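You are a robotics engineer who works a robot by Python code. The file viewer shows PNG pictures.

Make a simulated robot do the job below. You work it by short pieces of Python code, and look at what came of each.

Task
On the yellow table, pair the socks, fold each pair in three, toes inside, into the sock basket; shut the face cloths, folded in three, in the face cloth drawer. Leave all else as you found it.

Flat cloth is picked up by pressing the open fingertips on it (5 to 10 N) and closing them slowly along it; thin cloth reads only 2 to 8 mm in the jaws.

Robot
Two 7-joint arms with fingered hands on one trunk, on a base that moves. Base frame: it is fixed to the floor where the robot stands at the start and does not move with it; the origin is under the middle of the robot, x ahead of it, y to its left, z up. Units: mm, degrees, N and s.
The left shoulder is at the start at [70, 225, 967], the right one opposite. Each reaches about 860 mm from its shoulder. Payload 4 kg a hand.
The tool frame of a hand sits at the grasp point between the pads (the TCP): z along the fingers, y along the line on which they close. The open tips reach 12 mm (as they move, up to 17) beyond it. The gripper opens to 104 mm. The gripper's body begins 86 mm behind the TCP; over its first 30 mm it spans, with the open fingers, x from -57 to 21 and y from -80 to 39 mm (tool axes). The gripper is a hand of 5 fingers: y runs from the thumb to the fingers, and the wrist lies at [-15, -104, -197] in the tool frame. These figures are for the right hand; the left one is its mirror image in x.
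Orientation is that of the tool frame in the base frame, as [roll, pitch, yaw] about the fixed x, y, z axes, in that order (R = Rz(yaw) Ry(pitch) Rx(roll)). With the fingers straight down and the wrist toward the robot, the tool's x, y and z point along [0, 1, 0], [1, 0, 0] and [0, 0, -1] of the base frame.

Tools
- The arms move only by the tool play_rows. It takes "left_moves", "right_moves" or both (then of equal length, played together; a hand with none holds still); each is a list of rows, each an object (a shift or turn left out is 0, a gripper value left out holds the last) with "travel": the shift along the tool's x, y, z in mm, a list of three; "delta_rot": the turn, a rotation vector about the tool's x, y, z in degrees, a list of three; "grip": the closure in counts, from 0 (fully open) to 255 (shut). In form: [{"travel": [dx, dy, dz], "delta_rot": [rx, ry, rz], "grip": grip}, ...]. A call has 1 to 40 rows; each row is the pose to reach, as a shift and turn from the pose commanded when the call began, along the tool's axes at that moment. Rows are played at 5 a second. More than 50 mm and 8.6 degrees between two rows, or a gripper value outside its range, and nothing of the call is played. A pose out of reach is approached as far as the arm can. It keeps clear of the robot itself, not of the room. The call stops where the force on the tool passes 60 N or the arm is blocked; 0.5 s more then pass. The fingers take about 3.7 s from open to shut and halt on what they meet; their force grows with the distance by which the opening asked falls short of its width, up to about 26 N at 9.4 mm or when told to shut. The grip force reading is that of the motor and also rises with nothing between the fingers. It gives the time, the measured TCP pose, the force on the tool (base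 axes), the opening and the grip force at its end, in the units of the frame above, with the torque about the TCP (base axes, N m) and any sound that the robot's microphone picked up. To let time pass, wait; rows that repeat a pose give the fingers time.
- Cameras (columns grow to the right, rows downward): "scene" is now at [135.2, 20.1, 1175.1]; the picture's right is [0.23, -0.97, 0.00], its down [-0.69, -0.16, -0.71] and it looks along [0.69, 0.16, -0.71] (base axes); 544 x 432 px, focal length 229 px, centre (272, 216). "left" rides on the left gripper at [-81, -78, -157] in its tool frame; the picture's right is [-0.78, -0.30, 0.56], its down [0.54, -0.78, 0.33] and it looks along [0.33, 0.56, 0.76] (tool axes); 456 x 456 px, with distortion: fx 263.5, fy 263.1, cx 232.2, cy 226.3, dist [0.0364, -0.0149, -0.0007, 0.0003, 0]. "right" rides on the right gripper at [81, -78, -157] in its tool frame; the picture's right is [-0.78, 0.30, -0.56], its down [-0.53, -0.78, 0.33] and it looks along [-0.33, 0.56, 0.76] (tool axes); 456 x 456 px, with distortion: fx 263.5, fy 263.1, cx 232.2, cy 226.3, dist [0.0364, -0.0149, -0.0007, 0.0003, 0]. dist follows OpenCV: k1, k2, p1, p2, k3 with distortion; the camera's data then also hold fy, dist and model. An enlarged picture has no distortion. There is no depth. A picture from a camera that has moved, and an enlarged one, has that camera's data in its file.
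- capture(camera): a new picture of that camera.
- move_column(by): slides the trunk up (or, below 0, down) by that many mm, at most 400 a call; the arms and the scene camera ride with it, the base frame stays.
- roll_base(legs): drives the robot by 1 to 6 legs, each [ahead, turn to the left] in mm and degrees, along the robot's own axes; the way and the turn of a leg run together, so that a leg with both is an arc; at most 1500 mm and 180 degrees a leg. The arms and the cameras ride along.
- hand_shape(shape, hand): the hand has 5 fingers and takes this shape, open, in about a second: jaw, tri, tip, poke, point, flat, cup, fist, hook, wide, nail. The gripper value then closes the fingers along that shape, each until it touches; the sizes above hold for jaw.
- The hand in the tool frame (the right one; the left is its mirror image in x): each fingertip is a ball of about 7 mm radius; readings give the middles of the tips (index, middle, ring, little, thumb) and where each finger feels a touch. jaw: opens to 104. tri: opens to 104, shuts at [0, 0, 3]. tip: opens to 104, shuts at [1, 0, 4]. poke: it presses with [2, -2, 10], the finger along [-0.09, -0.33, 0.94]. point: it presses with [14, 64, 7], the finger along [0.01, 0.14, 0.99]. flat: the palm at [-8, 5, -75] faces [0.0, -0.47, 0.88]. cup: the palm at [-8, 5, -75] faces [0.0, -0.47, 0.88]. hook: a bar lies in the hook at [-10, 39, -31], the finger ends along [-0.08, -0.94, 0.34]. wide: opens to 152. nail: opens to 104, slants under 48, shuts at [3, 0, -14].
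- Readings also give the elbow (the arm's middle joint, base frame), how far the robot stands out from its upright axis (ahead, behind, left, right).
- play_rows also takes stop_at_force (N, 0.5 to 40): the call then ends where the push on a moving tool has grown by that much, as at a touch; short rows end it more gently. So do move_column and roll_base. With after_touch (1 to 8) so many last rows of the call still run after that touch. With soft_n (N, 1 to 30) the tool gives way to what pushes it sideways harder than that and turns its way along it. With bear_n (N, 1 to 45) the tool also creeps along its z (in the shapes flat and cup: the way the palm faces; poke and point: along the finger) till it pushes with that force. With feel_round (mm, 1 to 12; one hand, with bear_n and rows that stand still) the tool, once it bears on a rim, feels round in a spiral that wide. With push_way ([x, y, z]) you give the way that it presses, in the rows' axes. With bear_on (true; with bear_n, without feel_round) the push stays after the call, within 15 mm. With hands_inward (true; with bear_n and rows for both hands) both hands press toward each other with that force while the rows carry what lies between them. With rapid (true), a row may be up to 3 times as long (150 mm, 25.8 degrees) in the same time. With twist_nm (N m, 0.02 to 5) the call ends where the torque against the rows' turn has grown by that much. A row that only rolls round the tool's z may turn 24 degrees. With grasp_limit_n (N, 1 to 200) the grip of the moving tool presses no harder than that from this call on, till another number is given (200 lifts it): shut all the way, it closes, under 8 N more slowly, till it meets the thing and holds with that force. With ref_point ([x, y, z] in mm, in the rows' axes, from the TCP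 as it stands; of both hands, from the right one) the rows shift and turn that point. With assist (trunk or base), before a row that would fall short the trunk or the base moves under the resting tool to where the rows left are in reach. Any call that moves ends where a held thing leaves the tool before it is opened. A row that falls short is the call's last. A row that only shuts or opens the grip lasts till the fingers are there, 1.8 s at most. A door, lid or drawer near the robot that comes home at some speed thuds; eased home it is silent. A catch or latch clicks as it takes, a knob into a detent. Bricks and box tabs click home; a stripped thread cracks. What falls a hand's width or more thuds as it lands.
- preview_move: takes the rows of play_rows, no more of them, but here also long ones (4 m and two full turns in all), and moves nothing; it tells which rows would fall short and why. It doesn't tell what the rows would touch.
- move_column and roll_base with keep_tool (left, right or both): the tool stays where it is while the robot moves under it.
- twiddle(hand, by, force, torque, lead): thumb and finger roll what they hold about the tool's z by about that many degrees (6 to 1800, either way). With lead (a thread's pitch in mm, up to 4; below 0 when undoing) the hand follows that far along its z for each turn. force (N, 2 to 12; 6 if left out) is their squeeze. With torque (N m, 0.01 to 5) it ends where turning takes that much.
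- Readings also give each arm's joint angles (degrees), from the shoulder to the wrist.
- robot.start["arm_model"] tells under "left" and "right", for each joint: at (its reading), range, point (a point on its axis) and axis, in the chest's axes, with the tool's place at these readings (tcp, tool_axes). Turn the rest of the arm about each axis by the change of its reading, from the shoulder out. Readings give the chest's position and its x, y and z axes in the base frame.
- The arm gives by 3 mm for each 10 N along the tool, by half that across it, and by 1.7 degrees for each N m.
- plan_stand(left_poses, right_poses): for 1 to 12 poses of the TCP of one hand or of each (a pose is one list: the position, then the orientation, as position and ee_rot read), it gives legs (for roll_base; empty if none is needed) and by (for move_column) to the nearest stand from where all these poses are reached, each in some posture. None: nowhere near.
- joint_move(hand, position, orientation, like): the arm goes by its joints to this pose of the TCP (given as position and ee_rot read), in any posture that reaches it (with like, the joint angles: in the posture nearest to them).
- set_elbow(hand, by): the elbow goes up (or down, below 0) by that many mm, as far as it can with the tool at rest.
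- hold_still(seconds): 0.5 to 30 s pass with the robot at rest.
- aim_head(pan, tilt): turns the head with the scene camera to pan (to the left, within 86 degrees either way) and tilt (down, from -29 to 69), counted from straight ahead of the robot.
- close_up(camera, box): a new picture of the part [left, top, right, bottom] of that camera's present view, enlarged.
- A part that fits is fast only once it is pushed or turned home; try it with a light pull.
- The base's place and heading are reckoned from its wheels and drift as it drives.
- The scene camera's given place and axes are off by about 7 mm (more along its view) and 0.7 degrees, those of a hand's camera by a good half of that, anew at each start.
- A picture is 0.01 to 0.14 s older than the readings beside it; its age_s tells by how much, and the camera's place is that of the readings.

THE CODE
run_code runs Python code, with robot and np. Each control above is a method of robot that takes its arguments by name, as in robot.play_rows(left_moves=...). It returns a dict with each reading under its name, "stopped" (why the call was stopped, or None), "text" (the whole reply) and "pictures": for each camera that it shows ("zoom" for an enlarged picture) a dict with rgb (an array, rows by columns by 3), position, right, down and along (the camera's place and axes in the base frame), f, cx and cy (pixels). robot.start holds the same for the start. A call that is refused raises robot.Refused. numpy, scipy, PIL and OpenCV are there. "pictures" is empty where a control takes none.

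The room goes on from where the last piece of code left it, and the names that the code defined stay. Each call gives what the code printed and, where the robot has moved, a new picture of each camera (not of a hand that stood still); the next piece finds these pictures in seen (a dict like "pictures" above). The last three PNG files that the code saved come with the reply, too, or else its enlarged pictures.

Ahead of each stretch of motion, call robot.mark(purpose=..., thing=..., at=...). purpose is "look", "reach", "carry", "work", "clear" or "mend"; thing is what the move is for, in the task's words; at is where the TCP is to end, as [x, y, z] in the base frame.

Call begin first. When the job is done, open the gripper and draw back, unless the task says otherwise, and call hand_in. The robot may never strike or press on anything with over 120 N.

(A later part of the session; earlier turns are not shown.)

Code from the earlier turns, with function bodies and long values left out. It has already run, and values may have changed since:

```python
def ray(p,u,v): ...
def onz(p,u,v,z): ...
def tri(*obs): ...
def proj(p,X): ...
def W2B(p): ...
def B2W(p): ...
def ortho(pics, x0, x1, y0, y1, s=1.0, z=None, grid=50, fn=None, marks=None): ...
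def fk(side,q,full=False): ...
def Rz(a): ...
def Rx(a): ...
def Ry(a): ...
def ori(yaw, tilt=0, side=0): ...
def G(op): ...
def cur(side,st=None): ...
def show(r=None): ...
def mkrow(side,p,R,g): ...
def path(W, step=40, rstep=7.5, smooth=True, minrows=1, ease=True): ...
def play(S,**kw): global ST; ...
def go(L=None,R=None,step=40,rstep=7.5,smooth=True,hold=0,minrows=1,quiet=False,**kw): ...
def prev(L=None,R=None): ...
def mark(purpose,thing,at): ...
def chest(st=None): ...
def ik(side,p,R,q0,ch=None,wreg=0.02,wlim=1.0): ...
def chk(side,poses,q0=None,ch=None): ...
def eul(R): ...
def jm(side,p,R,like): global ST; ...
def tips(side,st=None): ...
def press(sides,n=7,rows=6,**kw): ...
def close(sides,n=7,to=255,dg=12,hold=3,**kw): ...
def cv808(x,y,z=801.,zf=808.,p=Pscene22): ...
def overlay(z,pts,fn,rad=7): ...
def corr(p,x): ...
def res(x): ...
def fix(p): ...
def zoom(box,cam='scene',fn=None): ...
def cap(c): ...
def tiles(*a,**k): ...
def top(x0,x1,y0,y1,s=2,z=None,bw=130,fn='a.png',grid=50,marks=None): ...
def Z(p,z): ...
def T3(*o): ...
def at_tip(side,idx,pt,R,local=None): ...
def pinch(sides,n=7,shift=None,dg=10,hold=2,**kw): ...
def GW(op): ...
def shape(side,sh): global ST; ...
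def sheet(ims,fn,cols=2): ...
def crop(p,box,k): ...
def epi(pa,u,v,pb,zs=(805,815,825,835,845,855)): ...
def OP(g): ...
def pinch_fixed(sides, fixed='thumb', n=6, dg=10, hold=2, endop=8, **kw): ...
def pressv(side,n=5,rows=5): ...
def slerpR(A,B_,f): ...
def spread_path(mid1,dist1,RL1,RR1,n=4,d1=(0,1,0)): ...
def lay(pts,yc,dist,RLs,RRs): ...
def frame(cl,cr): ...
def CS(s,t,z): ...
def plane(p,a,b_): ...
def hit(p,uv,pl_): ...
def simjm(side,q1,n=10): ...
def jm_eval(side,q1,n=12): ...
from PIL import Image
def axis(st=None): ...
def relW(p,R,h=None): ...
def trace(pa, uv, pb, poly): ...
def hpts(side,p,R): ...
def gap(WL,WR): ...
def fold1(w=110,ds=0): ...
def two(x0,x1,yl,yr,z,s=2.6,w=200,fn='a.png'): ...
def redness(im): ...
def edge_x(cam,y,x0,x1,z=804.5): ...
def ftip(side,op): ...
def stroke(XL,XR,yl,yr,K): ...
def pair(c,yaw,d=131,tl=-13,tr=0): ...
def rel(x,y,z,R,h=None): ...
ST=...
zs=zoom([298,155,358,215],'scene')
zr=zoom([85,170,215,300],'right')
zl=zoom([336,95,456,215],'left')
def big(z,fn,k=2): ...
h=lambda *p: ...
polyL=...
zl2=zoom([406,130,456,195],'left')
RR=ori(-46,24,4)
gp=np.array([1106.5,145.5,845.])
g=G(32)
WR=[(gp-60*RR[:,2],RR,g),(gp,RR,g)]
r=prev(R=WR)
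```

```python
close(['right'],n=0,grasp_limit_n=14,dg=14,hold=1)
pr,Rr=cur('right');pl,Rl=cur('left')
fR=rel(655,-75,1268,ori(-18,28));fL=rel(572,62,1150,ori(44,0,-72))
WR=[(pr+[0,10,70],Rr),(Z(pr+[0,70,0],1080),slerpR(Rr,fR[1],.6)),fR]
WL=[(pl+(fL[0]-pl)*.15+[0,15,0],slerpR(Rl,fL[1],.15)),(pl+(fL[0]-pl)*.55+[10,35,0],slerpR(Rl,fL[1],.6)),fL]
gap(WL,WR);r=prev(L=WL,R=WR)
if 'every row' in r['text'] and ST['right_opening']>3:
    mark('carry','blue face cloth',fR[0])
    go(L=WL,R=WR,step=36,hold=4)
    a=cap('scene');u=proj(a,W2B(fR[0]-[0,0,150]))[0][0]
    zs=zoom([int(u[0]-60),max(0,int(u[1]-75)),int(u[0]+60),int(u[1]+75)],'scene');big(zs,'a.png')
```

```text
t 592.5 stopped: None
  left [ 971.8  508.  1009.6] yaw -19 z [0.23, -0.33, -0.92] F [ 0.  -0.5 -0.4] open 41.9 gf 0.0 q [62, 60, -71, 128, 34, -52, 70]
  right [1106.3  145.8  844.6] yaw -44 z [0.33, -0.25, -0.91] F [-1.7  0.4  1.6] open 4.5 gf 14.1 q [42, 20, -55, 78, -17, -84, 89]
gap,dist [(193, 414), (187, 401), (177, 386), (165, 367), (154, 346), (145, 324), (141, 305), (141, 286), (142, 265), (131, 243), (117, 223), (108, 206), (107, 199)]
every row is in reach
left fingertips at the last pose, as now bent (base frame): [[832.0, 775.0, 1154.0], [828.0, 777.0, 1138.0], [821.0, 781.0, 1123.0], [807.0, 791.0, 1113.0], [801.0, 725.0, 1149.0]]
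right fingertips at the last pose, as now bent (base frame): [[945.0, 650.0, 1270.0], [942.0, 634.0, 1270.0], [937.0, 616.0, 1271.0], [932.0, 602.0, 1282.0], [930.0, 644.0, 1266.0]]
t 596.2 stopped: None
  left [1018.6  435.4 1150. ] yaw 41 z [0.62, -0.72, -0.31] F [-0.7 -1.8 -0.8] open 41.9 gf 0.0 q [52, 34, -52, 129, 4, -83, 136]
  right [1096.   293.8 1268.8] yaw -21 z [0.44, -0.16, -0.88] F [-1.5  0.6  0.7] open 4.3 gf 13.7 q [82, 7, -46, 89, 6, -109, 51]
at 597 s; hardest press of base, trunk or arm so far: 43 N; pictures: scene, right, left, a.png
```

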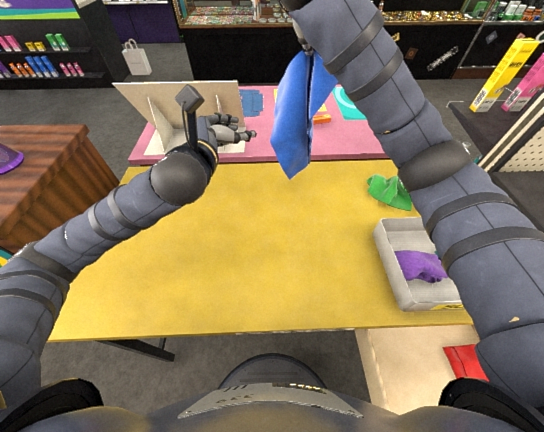

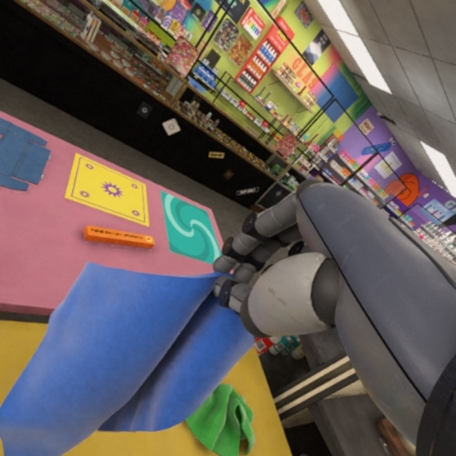

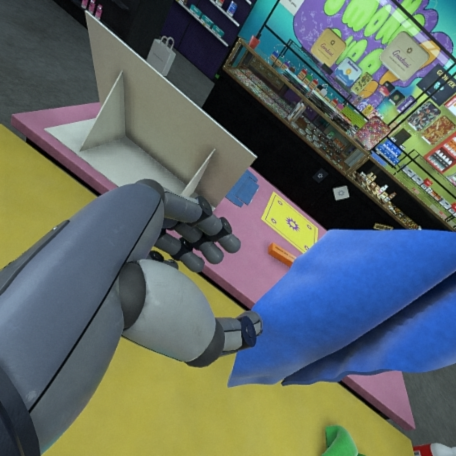

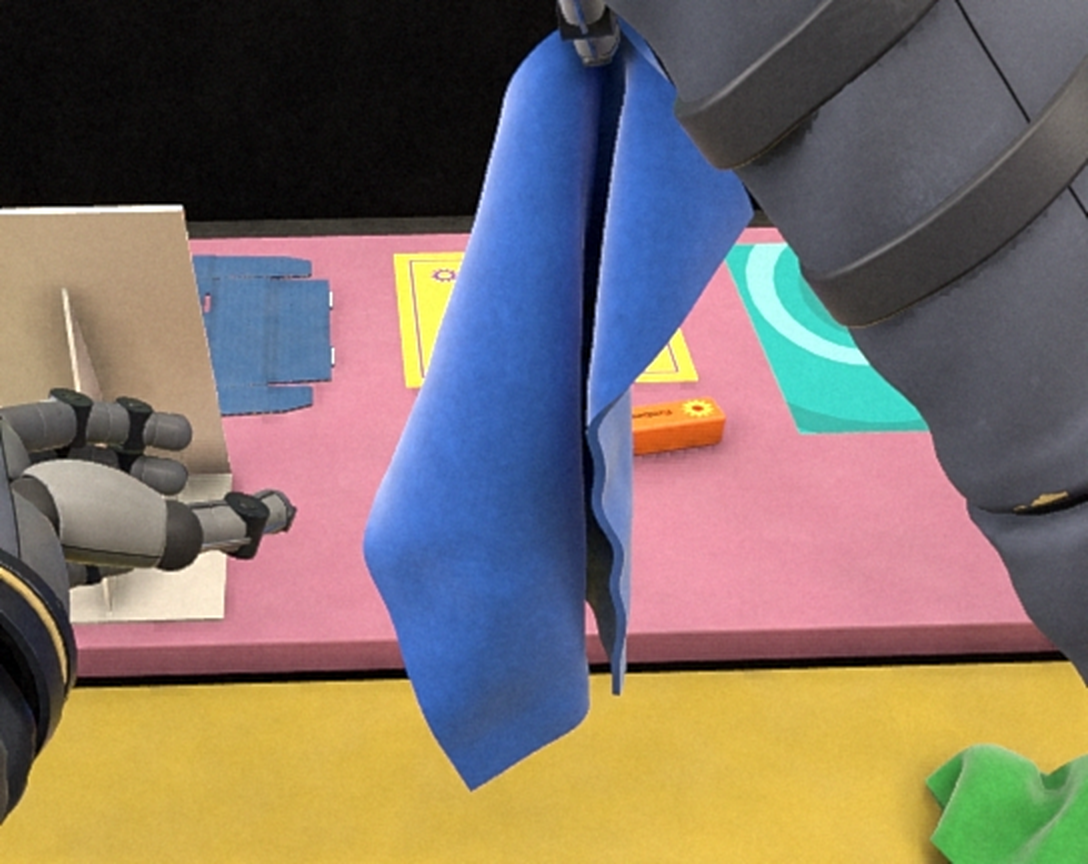

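```python
zl=zoom([200,220,380,400],'left');big(zl,'a.png');pl_=cap('left')
zs=zoom([260,110,330,190],'scene');big(zs,'b.png')
```

```text
at 600 s; hardest press of base, trunk or arm so far: 43 N; pictures: a.png, b.png
```

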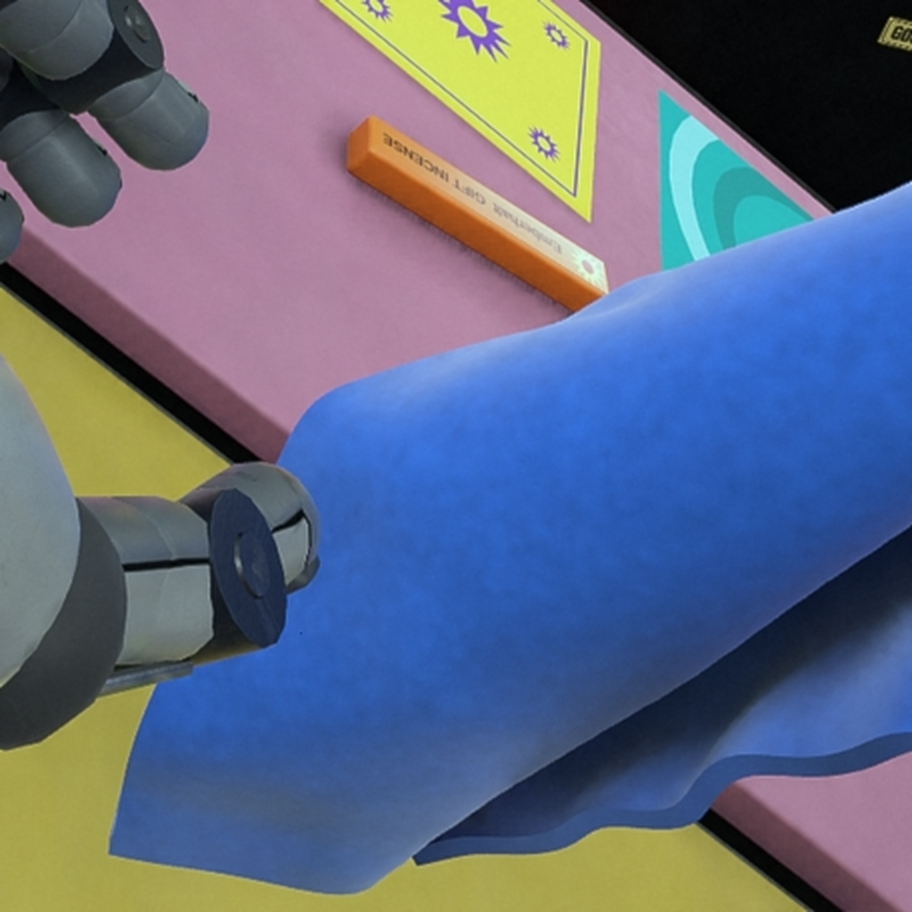

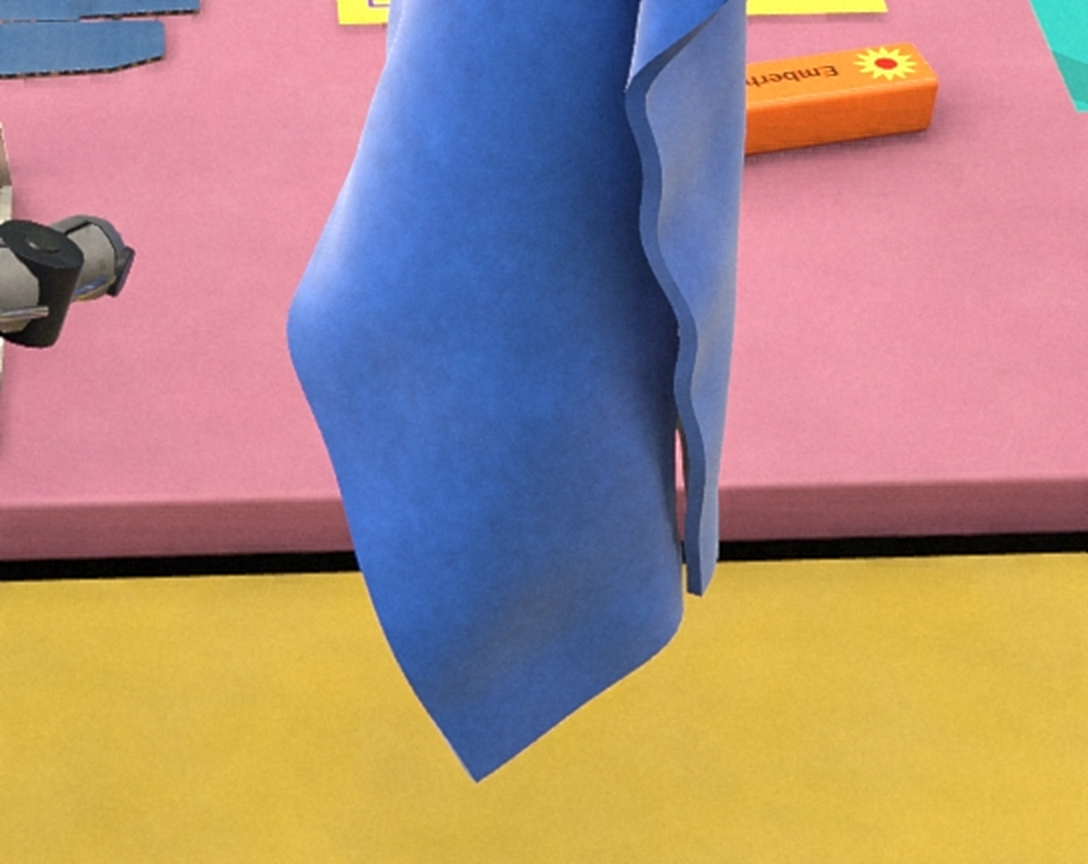

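```python
C_=T3((zs,478/2,782/2),(zl,110/2,853/2))
pCB=h((478,782),(430,715),(385,645),(355,560),(330,450),(290,340),(295,290))
E=[]
for uv in h((125,775),(155,690),(285,440)):
    t=trace(zl,uv,zs,pCB);print('CB',t);E.append(t[1])
pCD=h((478,782),(560,720),(630,675),(675,640),(682,600))
for uv in h((200,868),(300,890),(360,890)):
    t=trace(zl,uv,zs,pCD);print('CD',t);E.append(t[1])
T3((zs,697/2,595/2),(zl,420/2,862/2))
n=np.cross(E[1]-C_,E[4]-C_);print(n/np.linalg.norm(n),ST['right_opening'])
```

```text
[1061.1  318.3  940.5] [0.3, 0.3]
CB (0.0, array([1062.5,  335.6,  971.1]), array([209.6, 349.1]))
CB (0.2, array([1066.4,  348.9, 1000.8]), array([185.3, 302. ]))
CB (0.0, array([1092.4,  368.1, 1066.7]), array([145.7, 163.1]))
CD (0.0, array([1062.3,  301. ,  957.2]), array([271.5, 366.4]))
CD (0.2, array([1063.3,  281.3,  974. ]), array([310.2, 340.6]))
CD (0.2, array([1068.3,  268.8,  981.4]), array([333.6, 323. ]))
[1077.   260.4  992.1] [0.9, 0.9]
[ 1.  -0.  -0.1] 4.3
at 600 s; hardest press of base, trunk or arm so far: 43 N; pictures: none, as the robot has not moved
```

```python
pl,Rl=cur('left');pr,Rr=cur('right')
for dz,yl,sd in [(0,5,-100),(50,5,-100),(50,12,-105),(50,0,-110),(0,15,-95)]:
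    RL=ori(yl,0,sd);g_=C_+[0,0,dz]+21*np.array([.07,.46,.89])+17*np.array([0,-.89,.46])
    pre=g_-70*RL[:,2];print('--',dz,yl,sd,RL[:,2])
    chk('left',[((pl+pre)/2,slerpR(Rl,RL,.5)),(pre,RL),(g_,RL)])
    prev(L=[(pre,RL),(g_,RL)])
chk('right',[(pr+[0,0,50],Rr)])
```

```text
-- 0 5 -100 [ 0.1 -1.   0.2]
left [1038.  408. 1052.] q [ 30  35 -46 114  -5 -33 139] err 0.0 margin 30 elbow [684. 791. 980.]
left [1057.  381.  955.] q [ 28  25 -46  79  -2  17 135] err 0.0 margin 37 elbow [684. 739. 950.]
left [1063.  313.  967.] q [ 30  16 -47  76  -2  12 130] err 0.0 margin 39 elbow [702. 690. 944.]
every row is in reach
left fingertips at the last pose, as now bent (base frame): [[925.0, 661.0, 974.0], [926.0, 659.0, 957.0], [926.0, 658.0, 940.0], [924.0, 669.0, 923.0], [871.0, 636.0, 968.0]]
-- 50 5 -100 [ 0.1 -1.   0.2]
left [1038.  408. 1077.] q [ 34  36 -46 116  -2 -37 139] err 0.0 margin 28 elbow [696. 796. 992.]
left [1057.  381. 1005.] q [ 31  29 -48  88   2   9 136] err 0.0 margin 36 elbow [695. 759. 967.]
left [1063.  313. 1017.] q [ 34  19 -49  84   2   4 131] err 0.0 margin 41 elbow [715. 707. 959.]
every row is in reach
left fingertips at the last pose, as now bent (base frame): [[924.0, 661.0, 1024.0], [926.0, 659.0, 1007.0], [926.0, 659.0, 990.0], [923.0, 669.0, 973.0], [871.0, 636.0, 1018.0]]
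-- 50 12 -105 [ 0.2 -0.9  0.3]
left [1034.  407. 1074.] q [ 29  32 -44 117 -10 -39 142] err 0.0 margin 27 elbow [683. 779. 971.]
left [1048.  379.  999.] q [ 20  19 -35  90  -8   8 134] err 0.0 margin 38 elbow [650. 713. 923.]
left [1063.  313. 1017.] q [ 24  10 -37  85  -8   4 130] err 0.0 margin 33 elbow [674. 659. 922.]
every row is in reach
left fingertips at the last pose, as now bent (base frame): [[923.0, 665.0, 1024.0], [925.0, 661.0, 1008.0], [926.0, 660.0, 991.0], [923.0, 668.0, 973.0], [873.0, 633.0, 1018.0]]
-- 50 0 -110 [ 0.  -0.9  0.3]
left [1041.  407. 1072.] q [ 29  34 -43 113  -2 -29 139] err 0.0 margin 31 elbow [683. 786. 976.]
left [1063.  379.  993.] q [ 31  23 -47  75   3  26 139] err 0.0 margin 33 elbow [702. 729. 958.]
left [1063.  313. 1017.] q [ 34  16 -48  75   4  19 134] err 0.0 margin 38 elbow [718. 689. 955.]
every row is in reach
left fingertips at the last pose, as now bent (base frame): [[925.0, 660.0, 1025.0], [927.0, 654.0, 1009.0], [928.0, 652.0, 992.0], [927.0, 659.0, 973.0], [870.0, 639.0, 1018.0]]
-- 0 15 -95 [ 0.3 -1.   0.1]
left [1032.  408. 1055.] q [ 31  34 -48 118 -11 -43 141] err 0.0 margin 26 elbow [688. 786. 980.]
left [1044.  380.  961.] q [ 18  21 -37  92 -13   0 134] err 0.0 margin 38 elbow [643. 726. 924.]
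left [1063.  313.  967.] q [ 23  11 -39  85 -14  -3 129] err 0.0 margin 34 elbow [667. 666. 920.]
every row is in reach
left fingertips at the last pose, as now bent (base frame): [[923.0, 665.0, 974.0], [924.0, 664.0, 957.0], [923.0, 665.0, 940.0], [918.0, 676.0, 924.0], [874.0, 632.0, 968.0]]
right [1096.  294. 1319.] q [  91    7  -47   84   12 -109   51] err 0.0 margin 6 elbow [ 830.  133. 1234.]
at 603 s; hardest press of base, trunk or arm so far: 43 N; pictures: scene
```

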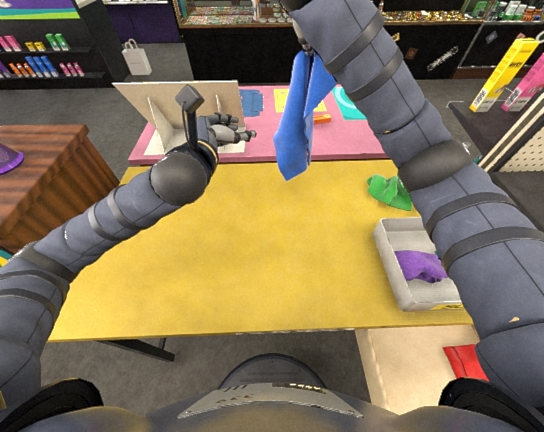

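```python
RL=ori(18,0,-97);dz=45
g_=C_+[0,0,dz]+21*np.array([.07,.46,.89])+17*np.array([0,-.89,.46]);pre=g_-80*RL[:,2]
mark('reach','blue face cloth corner',g_)
r=go(L=[(Z((pl+pre)/2+[-8,10,0],1075),slerpR(Rl,RL,.55)),(pre,RL,G(40))],R=[(pr+[0,0,28],Rr),(pr+[0,0,dz],Rr)],step=30,hold=1)
u=proj(seen['left'],W2B(g_))[0][0]
zl=zoom([200,180,380,360],'left');zs=zoom([255,105,325,185],'scene');sheet([zs['rgb'],zl['rgb']],'a.png')
```

```text
t 605.2 stopped: None
  left [1039.3  388.3 1002.3] yaw -160 z [0.31, -0.94, 0.12] F [-2.3 -2.  -3.1] open 39.1 gf 0.0 q [18, 23, -36, 100, -26, -8, 149]
  right [1096.   294.2 1314. ] yaw -21 z [0.44, -0.17, -0.88] F [-0.   1.7  0.8] open 4.3 gf 13.7 q [95, 10, -55, 84, 20, -108, 58]
at 606 s; hardest press of base, trunk or arm so far: 43 N; pictures: scene, right, left, a.png
```

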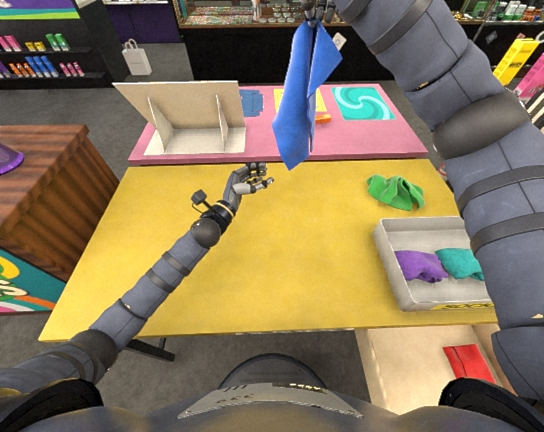

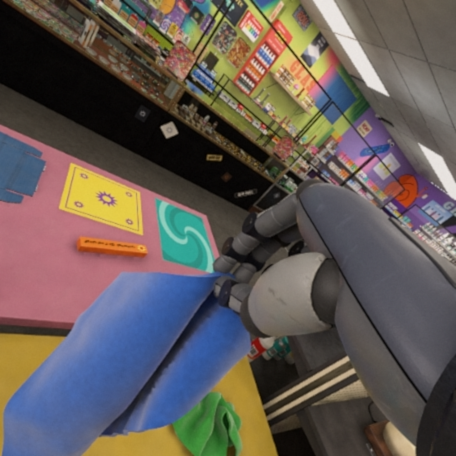

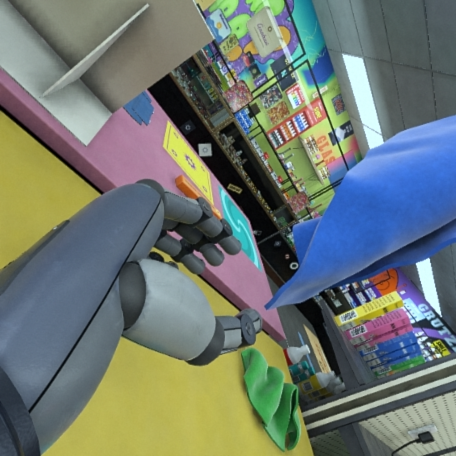

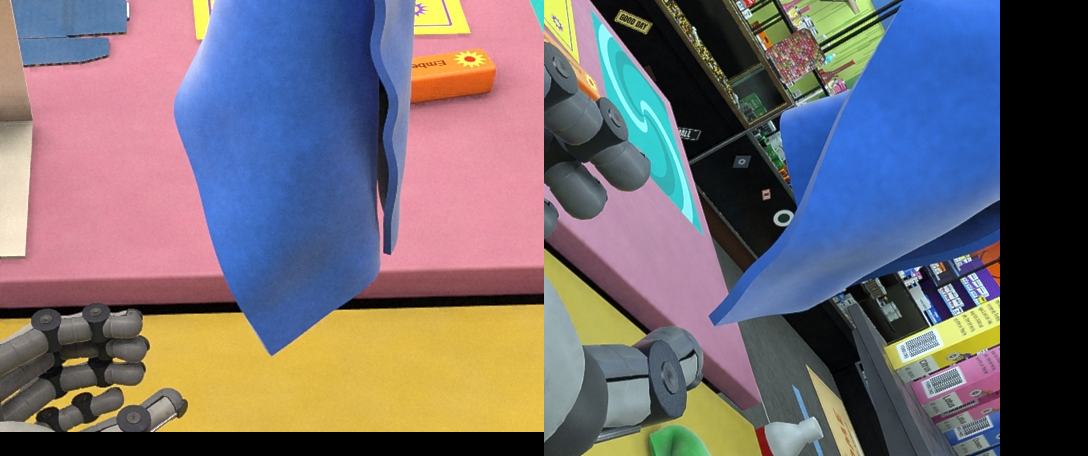

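```python
C_=T3((zs,272,355),(zl,712-544,320))
for uv in [(745-544,280),(790-544,230)]: print(trace(zl,uv,zs,[(272,355),(250,325),(228,275),(205,180)]))
print(trace(zl,(800-544,310),zs,[(272,355),(330,315),(378,275)]))
ims=[zoom([240,250,330,340],'left')['rgb'][::2,::2] for i in range(4)]
sheet(ims,'a.png',cols=4)
```

```text
[1051.9  319.   996. ] [1.0, 1.0]
(0.4, array([1052.6,  331.7, 1016.4]), array([248.5, 321.6]))
(0.2, array([1055.4,  340.8, 1038.4]), array([231.8, 283.6]))
(0.0, array([1069.8,  274.1, 1019.5]), array([358.1, 291.6]))
at 609 s; hardest press of base, trunk or arm so far: 43 N; pictures: a.png
```

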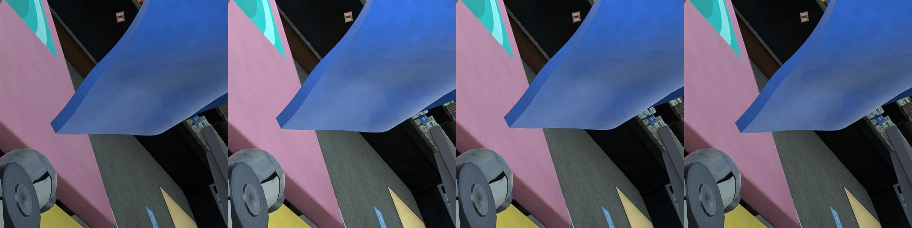

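```python
g_=np.array([1058.5,313,1023.])
mark('reach','blue face cloth corner',g_)
go(L=[(g_-RL[:,2]*42,RL),(g_,RL,G(36))],step=28)
z1=zoom([184,190,384,390],'left')
close(['left'],n=0,grasp_limit_n=14,dg=14,hold=1)
z2=zoom([184,190,384,390],'left')
sheet([z1['rgb'],z2['rgb']],'a.png')
```

```text
t 610.5 stopped: None
  left [1058.1  312.5 1023.5] yaw -161 z [0.3, -0.95, 0.12] F [-0.6  0.1 -3.5] open 34.8 gf 0.0 q [25, 13, -41, 94, -26, -13, 144]
  right [1096.1  293.9 1313.9] yaw -21 z [0.44, -0.17, -0.88] F [ 0.1  0.6 -0.5] open 4.3 gf 13.9 q [95, 10, -54, 84, 20, -108, 58]
t 614.4 stopped: None
  left [1058.1  312.5 1023.3] yaw -161 z [0.3, -0.94, 0.12] F [-0.6  0.1 -3.3] open 6.9 gf 14.2 q [25, 13, -41, 94, -26, -13, 144]
  right [1096.2  293.7 1313.8] yaw -21 z [0.44, -0.17, -0.88] F [ 0.2  0.6 -0.4] open 4.3 gf 13.7 q [95, 10, -54, 84, 20, -108, 58]
at 615 s; hardest press of base, trunk or arm so far: 43 N; pictures: scene, left, a.png
```

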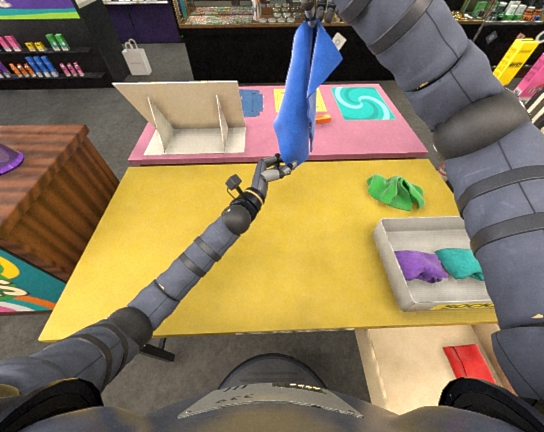

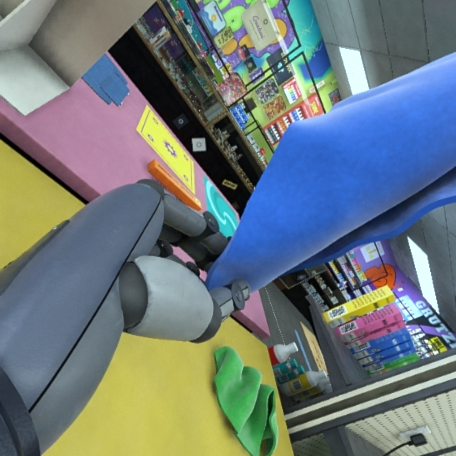

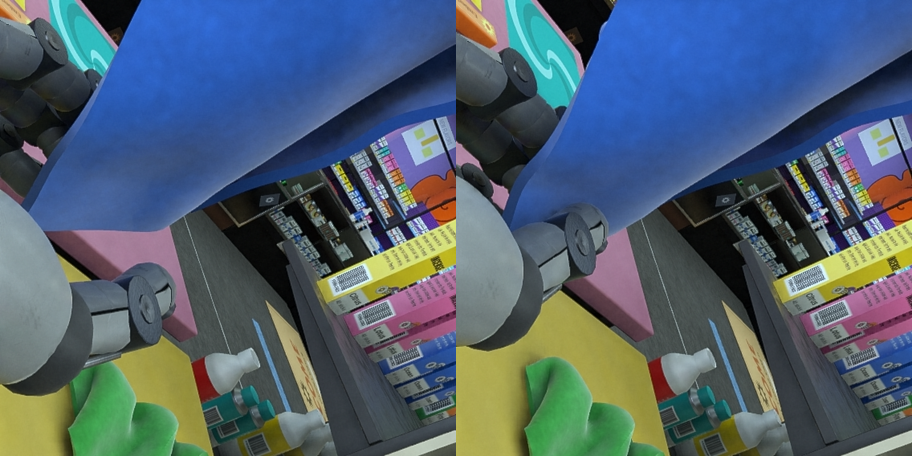

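```python
pl,Rl=cur('left');pr,Rr=cur('right')
fL=rel(652,70,1235,ori(18,28));fR=rel(578,-78,1088,ori(-44,0,70))
RLm=ori(-3,26)
WL=[((1068,385,1075),slerpR(Rl,RLm,.4),255),((1085,440,1165),slerpR(Rl,RLm,.85),255),(fL[0]+[0,5,-5],slerpR(RLm,fL[1],.3),255),(fL[0],slerpR(RLm,fL[1],.6),255),(*fL,255)]
WR=[((1095,225,1285),ori(-12,26),255),((1088,195,1215),ori(-8,20,10),255),((1080,205,1140),ori(-12,12,28),255),((1060,205,1110),ori(-22,6,45),G(40)),(*fR,G(42))]
gap(WL,WR);r=prev(L=WL,R=WR)
if 'every row' in r['text']:
    mark('carry','blue face cloth',fL[0])
    go(L=WL[:4],R=WR[:4],step=36,rstep=8,hold=1)
    mark('reach','blue face cloth corner',fR[0]+[80,80,-40])
    if ST['right_opening']>25:
        go(L=WL[4:],R=WR[4:],step=30,hold=4)
        a=cap('scene');u=proj(a,W2B(fL[0]-[0,30,160]))[0][0]
        zs=zoom([int(u[0]-60),max(0,int(u[1]-75)),int(u[0]+60),int(u[1]+75)],'scene');big(zs,'a.png')
```

```text
gap,dist [(260, 290), (253, 283), (234, 278), (214, 273), (195, 269), (177, 265), (163, 261), (151, 260), (138, 258), (125, 256), (111, 254), (95, 249), (83, 245), (85, 253), (89, 258), (94, 261), (98, 263), (101, 264), (104, 265), (108, 266), (112, 267), (117, 269), (117, 264), (113, 254), (110, 240), (113, 227), (118, 221)]
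every row is in reach
left fingertips at the last pose, as now bent (base frame): [[899.0, 785.0, 1235.0], [889.0, 798.0, 1236.0], [875.0, 809.0, 1236.0], [863.0, 819.0, 1248.0], [883.0, 781.0, 1230.0]]
right fingertips at the last pose, as now bent (base frame): [[871.0, 619.0, 1093.0], [866.0, 614.0, 1078.0], [858.0, 608.0, 1062.0], [853.0, 593.0, 1053.0], [856.0, 621.0, 1088.0]]
t 620.3 stopped: None
  left [1100.   439.9 1234.4] yaw 8 z [0.45, 0.06, -0.89] F [ 0.3  1.3 -0.1] open 4.2 gf 13.9 q [106, 24, -84, 95, 42, -90, 78]
  right [1059.   204.2 1110.3] yaw -16 z [0.33, 0.63, -0.71] F [-0.4 -0.6  0.5] open 39.3 gf 0.0 q [44, 38, -24, 111, 44, -72, 70]
t 622.8 stopped: None
  left [1099.1  439.6 1234.9] yaw 15 z [0.46, 0.12, -0.88] F [-0.6  1.1 -0.5] open 4.2 gf 14.5 q [106, 20, -85, 93, 40, -96, 83]
  right [1018.7  296.5 1088.3] yaw -48 z [0.68, 0.65, -0.34] F [-1.6 -1.8  0.2] open 42.0 gf 0.1 q [25, 17, -29, 127, -6, -73, 109]
at 623 s; hardest press of base, trunk or arm so far: 43 N; pictures: scene, right, left, a.png
```

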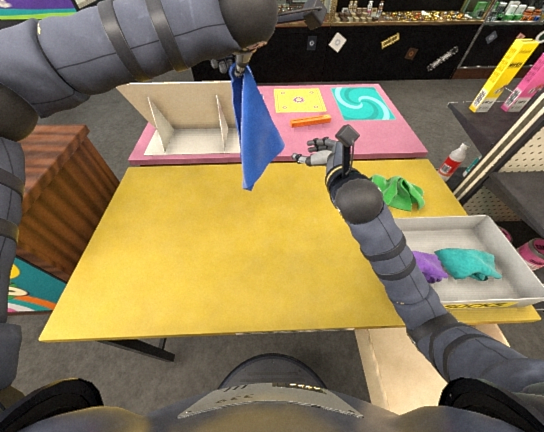

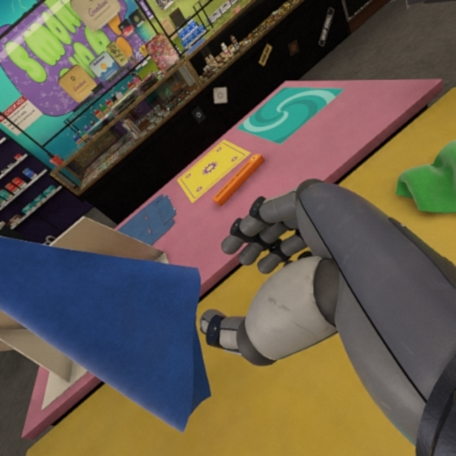

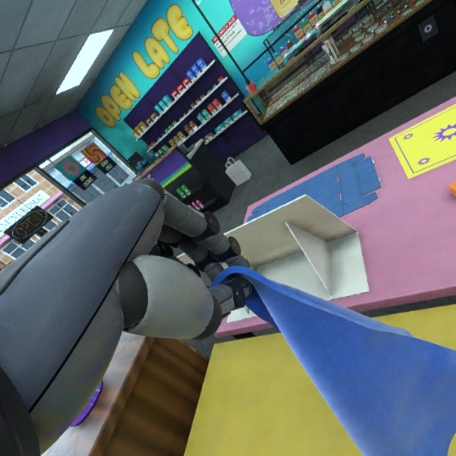

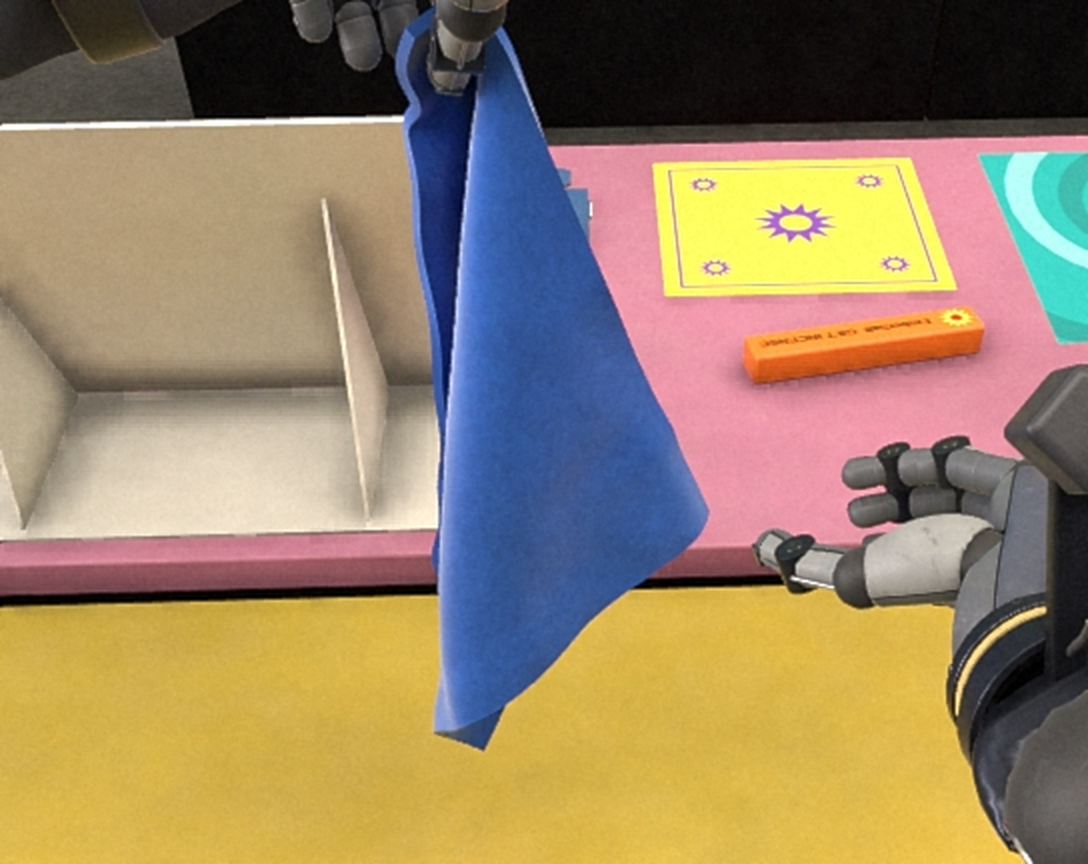

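```python
zr=zoom([110,220,240,350],'right');zs=zoom([255,115,315,175],'scene');pl_=cap('left');zl=zoom([330,290,456,416],'left')
sheet([zs['rgb'],zr['rgb'],zl['rgb']],'a.png',cols=3);print(ST['left_opening'])
```

```text
4.2
at 627 s; hardest press of base, trunk or arm so far: 43 N; pictures: a.png
```

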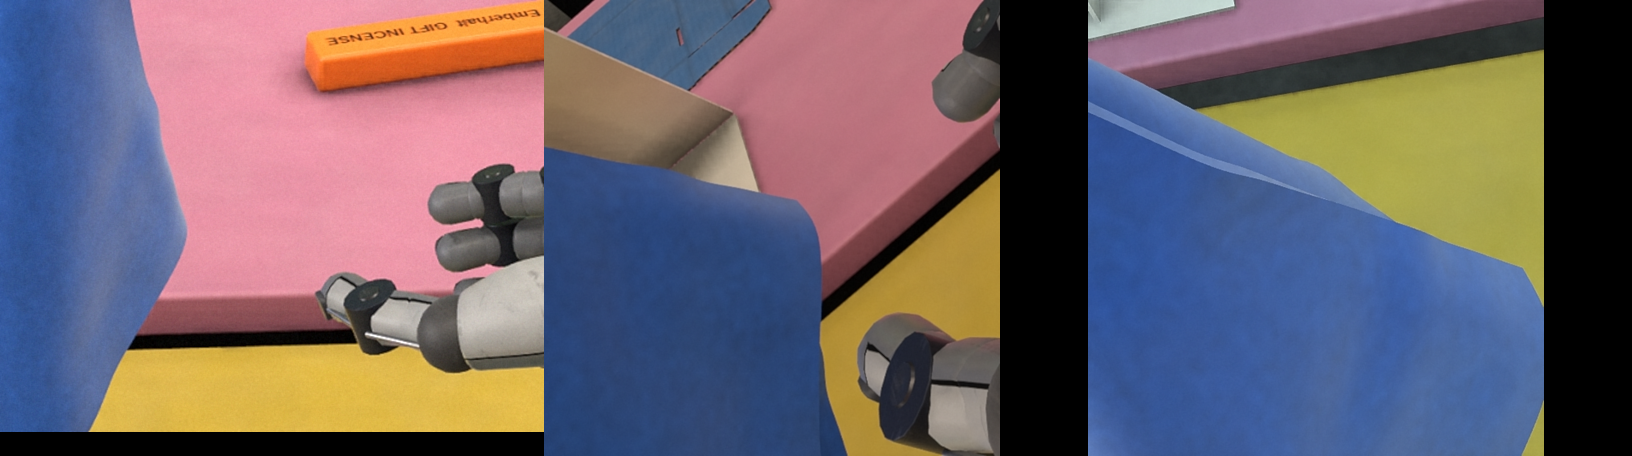

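```python
tp=T3((zs,186,235),(zr,808-544,212),(zl,1523-1088,268))
pl,Rl=cur('left');print(tp-pl,np.linalg.norm(tp-pl))
Image.fromarray(pl_['rgb']).resize((912,912),Image.LANCZOS).save('a.png')
for yw in (-30,-50,-65):
    chk('left',[rel(640,40,1235,ori(yw,28))])
```

```text
[1124.4  358.6 1024.7] [4.6, 4.2, 3.3]
[  25.3  -81.  -210.2] 226.7152538302939
left [1086.  410. 1235.] q [ 98  36 -75  98  61 -55  41] err 0.0 margin 46 elbow [ 808.  786. 1260.]
left [1086.  410. 1235.] q [ 84  33 -55  88  81 -57   2] err 0.0 margin 56 elbow [ 818.  773. 1199.]
left [1086.  410. 1235.] q [ 78  24 -39  77  90 -70 -22] err 0.0 margin 45 elbow [ 833.  731. 1168.]
at 627 s; hardest press of base, trunk or arm so far: 43 N; pictures: a.png
```

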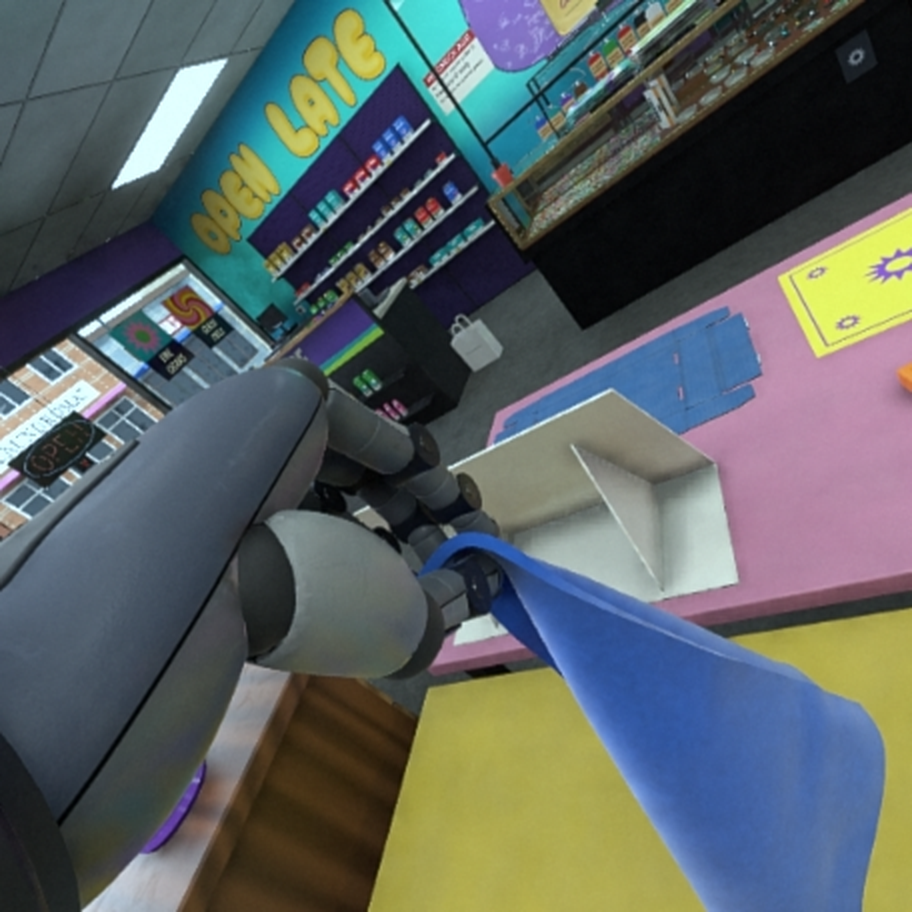

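```python
pL=np.array([1130,440,1235.]);RL=ori(-55,28)
r=prev(L=[(pL,RL)])
mark('carry','blue face cloth',pL)
go(L=[(pL,RL)],step=20,rstep=6.5,hold=5)
zr=zoom([90,220,250,380],'right');zs=zoom([235,105,315,185],'scene')
sheet([zs['rgb'],zr['rgb']],'a.png')
```

```text
every row is in reach
left fingertips at the last pose, as now bent (base frame): [[920.0, 783.0, 1236.0], [930.0, 798.0, 1237.0], [935.0, 815.0, 1237.0], [941.0, 829.0, 1249.0], [912.0, 796.0, 1231.0]]
t 632.7 stopped: None
  left [1129.6  440.2 1235.1] yaw -55 z [0.27, -0.39, -0.88] F [1.2 1.2 0.3] open 4.1 gf 14.0 q [95, 35, -71, 75, 103, -49, -15]
  right [1018.6  296.3 1088.2] yaw -48 z [0.68, 0.65, -0.34] F [-2.6 -0.   1.9] open 42.0 gf 0.0 q [25, 17, -29, 127, -6, -73, 109]
at 633 s; hardest press of base, trunk or arm so far: 43 N; pictures: scene, left, a.png
```

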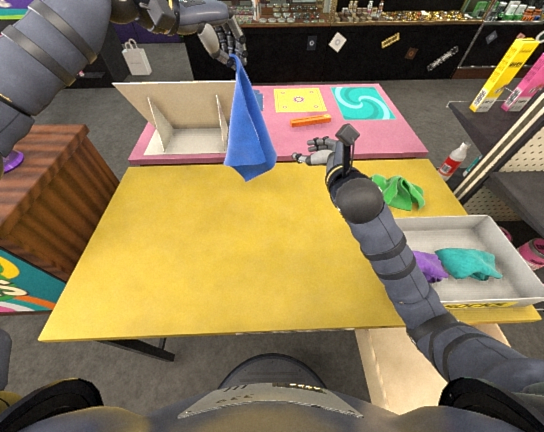

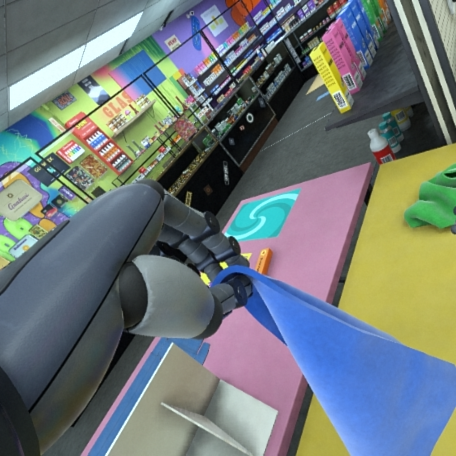

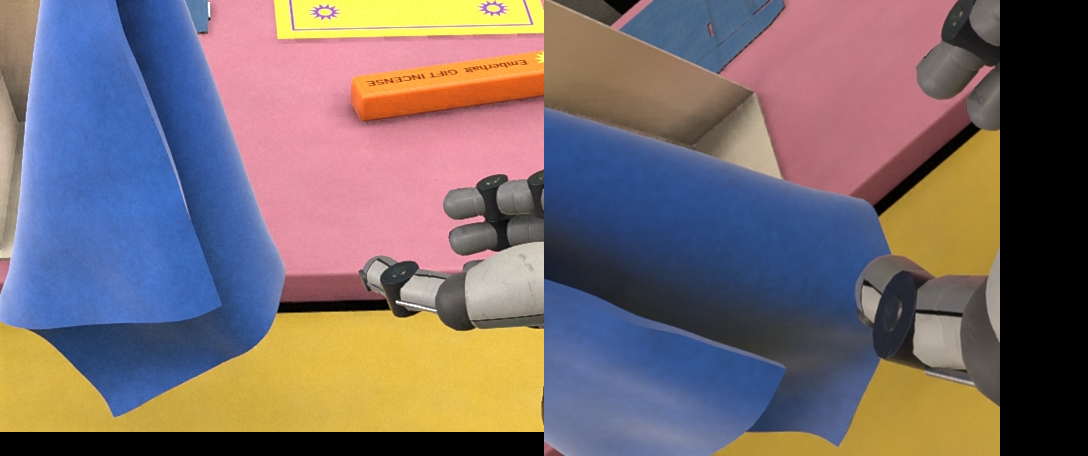

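```python
ims=[zoom([90,270,250,430],'right')['rgb'][::2,::2] for i in range(3)];sheet(ims,'b.png',cols=3)
zr=zoom([90,270,250,430],'right');zs=zoom([220,105,300,185],'scene');zl=zoom([330,290,456,416],'left')
sheet([zs['rgb'],zr['rgb'],zl['rgb']],'a.png',cols=3)
```

```text
at 635 s; hardest press of base, trunk or arm so far: 43 N; pictures: b.png, a.png
```

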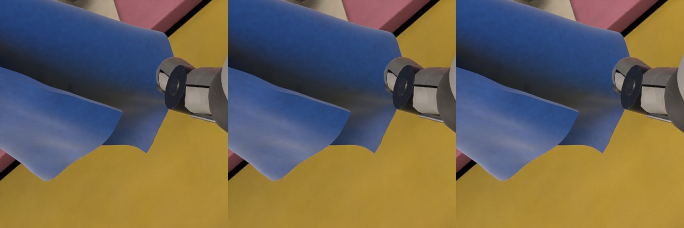

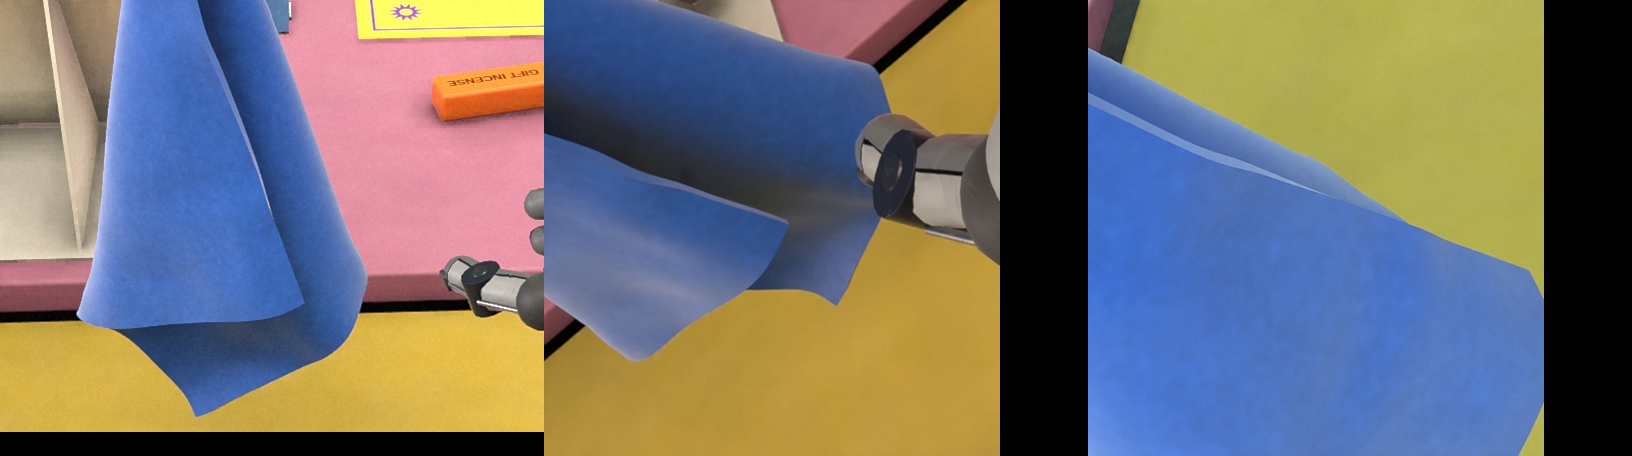

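```python
B_=T3((zs,303,302),(zr,789-544,223),(zl,1529-1088,270));T3((zs,303,302),(zr,789-544,223));T3((zr,789-544,223),(zl,1529-1088,270))
pAB=[(303,302),(290,262),(272,210),(255,155),(235,100),(210,40)]
for uv in [(750-544,210),(700-544,192),(640-544,170),(580-544,145)]: print('up',trace(zr,uv,zs,pAB))
pB=[(303,302),(270,315),(230,321),(180,322),(130,328),(80,318)]
for uv in [(770-544,263),(745-544,292),(700-544,318),(640-544,361)]: print('low',trace(zr,uv,zs,pB))
T3((zs,197,416),(zr,837-544,305));T3((zs,367,275),(zr,878-544,70))
```

```text
[1056.   388.9 1027.9] [3.1, 1.5, 1.9]
[1049.3  386.1 1034.2] [0.7, 0.7]
[1056.3  390.8 1027.5] [0.0, 0.0]
up (0.2, array([1051.8,  389.9, 1048.8]), array([293.6, 273. ]))
up (0.2, array([1055.1,  394.5, 1065.2]), array([282.6, 240.5]))
up (0.2, array([1058.9,  399.8, 1083.7]), array([269.7, 202.4]))
up (0.0, array([1063.5,  404.4, 1101.5]), array([257.3, 162.6]))
low (0.0, array([1028.9,  386.1, 1049.6]), array([303., 302.]))
low (0.0, array([1047.6,  414. , 1025.8]), array([246.6, 318.5]))
low (0.0, array([1066.7,  447.3, 1009.3]), array([183.4, 321.9]))
low (0.2, array([1078.5,  485.6,  999.7]), array([112.8, 324.6]))
[1106.3  451.1  907.2] [1.1, 1.1]
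[1115.1  349.9  998.5] [0.6, 0.6]
at 635 s; hardest press of base, trunk or arm so far: 43 N; pictures: none, as the robot has not moved
```

```python
g_=np.array([1065.5,412,1042.]);RR=ori(-20,0,73)
WR=[(g_-RR[:,2]*55,RR,G(36)),(g_,RR,G(34))];r=prev(R=WR)
mark('reach','blue face cloth corner',g_)
go(R=WR,step=26)
z1=zoom([110,190,310,390],'right')
sheet([z1['rgb'],zoom([330,290,456,416],'left')['rgb']],'a.png')
```

```text
every row is in reach
right fingertips at the last pose, as now bent (base frame): [[894.0, 750.0, 1047.0], [894.0, 745.0, 1031.0], [894.0, 736.0, 1016.0], [897.0, 721.0, 1006.0], [837.0, 748.0, 1041.0]]
t 637.0 stopped: None
  left [1129.7  440.1 1235.2] yaw -55 z [0.27, -0.39, -0.88] F [-0.6  0.2 -1.4] open 4.1 gf 13.8 q [95, 35, -71, 75, 102, -49, -15]
  right [1065.9  410.9 1042.1] yaw -19 z [0.33, 0.9, -0.29] F [-2.5 -2.7  1.4] open 35.5 gf 0.1 q [33, 16, -38, 103, 19, -42, 95]
at 637 s; hardest press of base, trunk or arm so far: 43 N; pictures: scene, right, a.png
```

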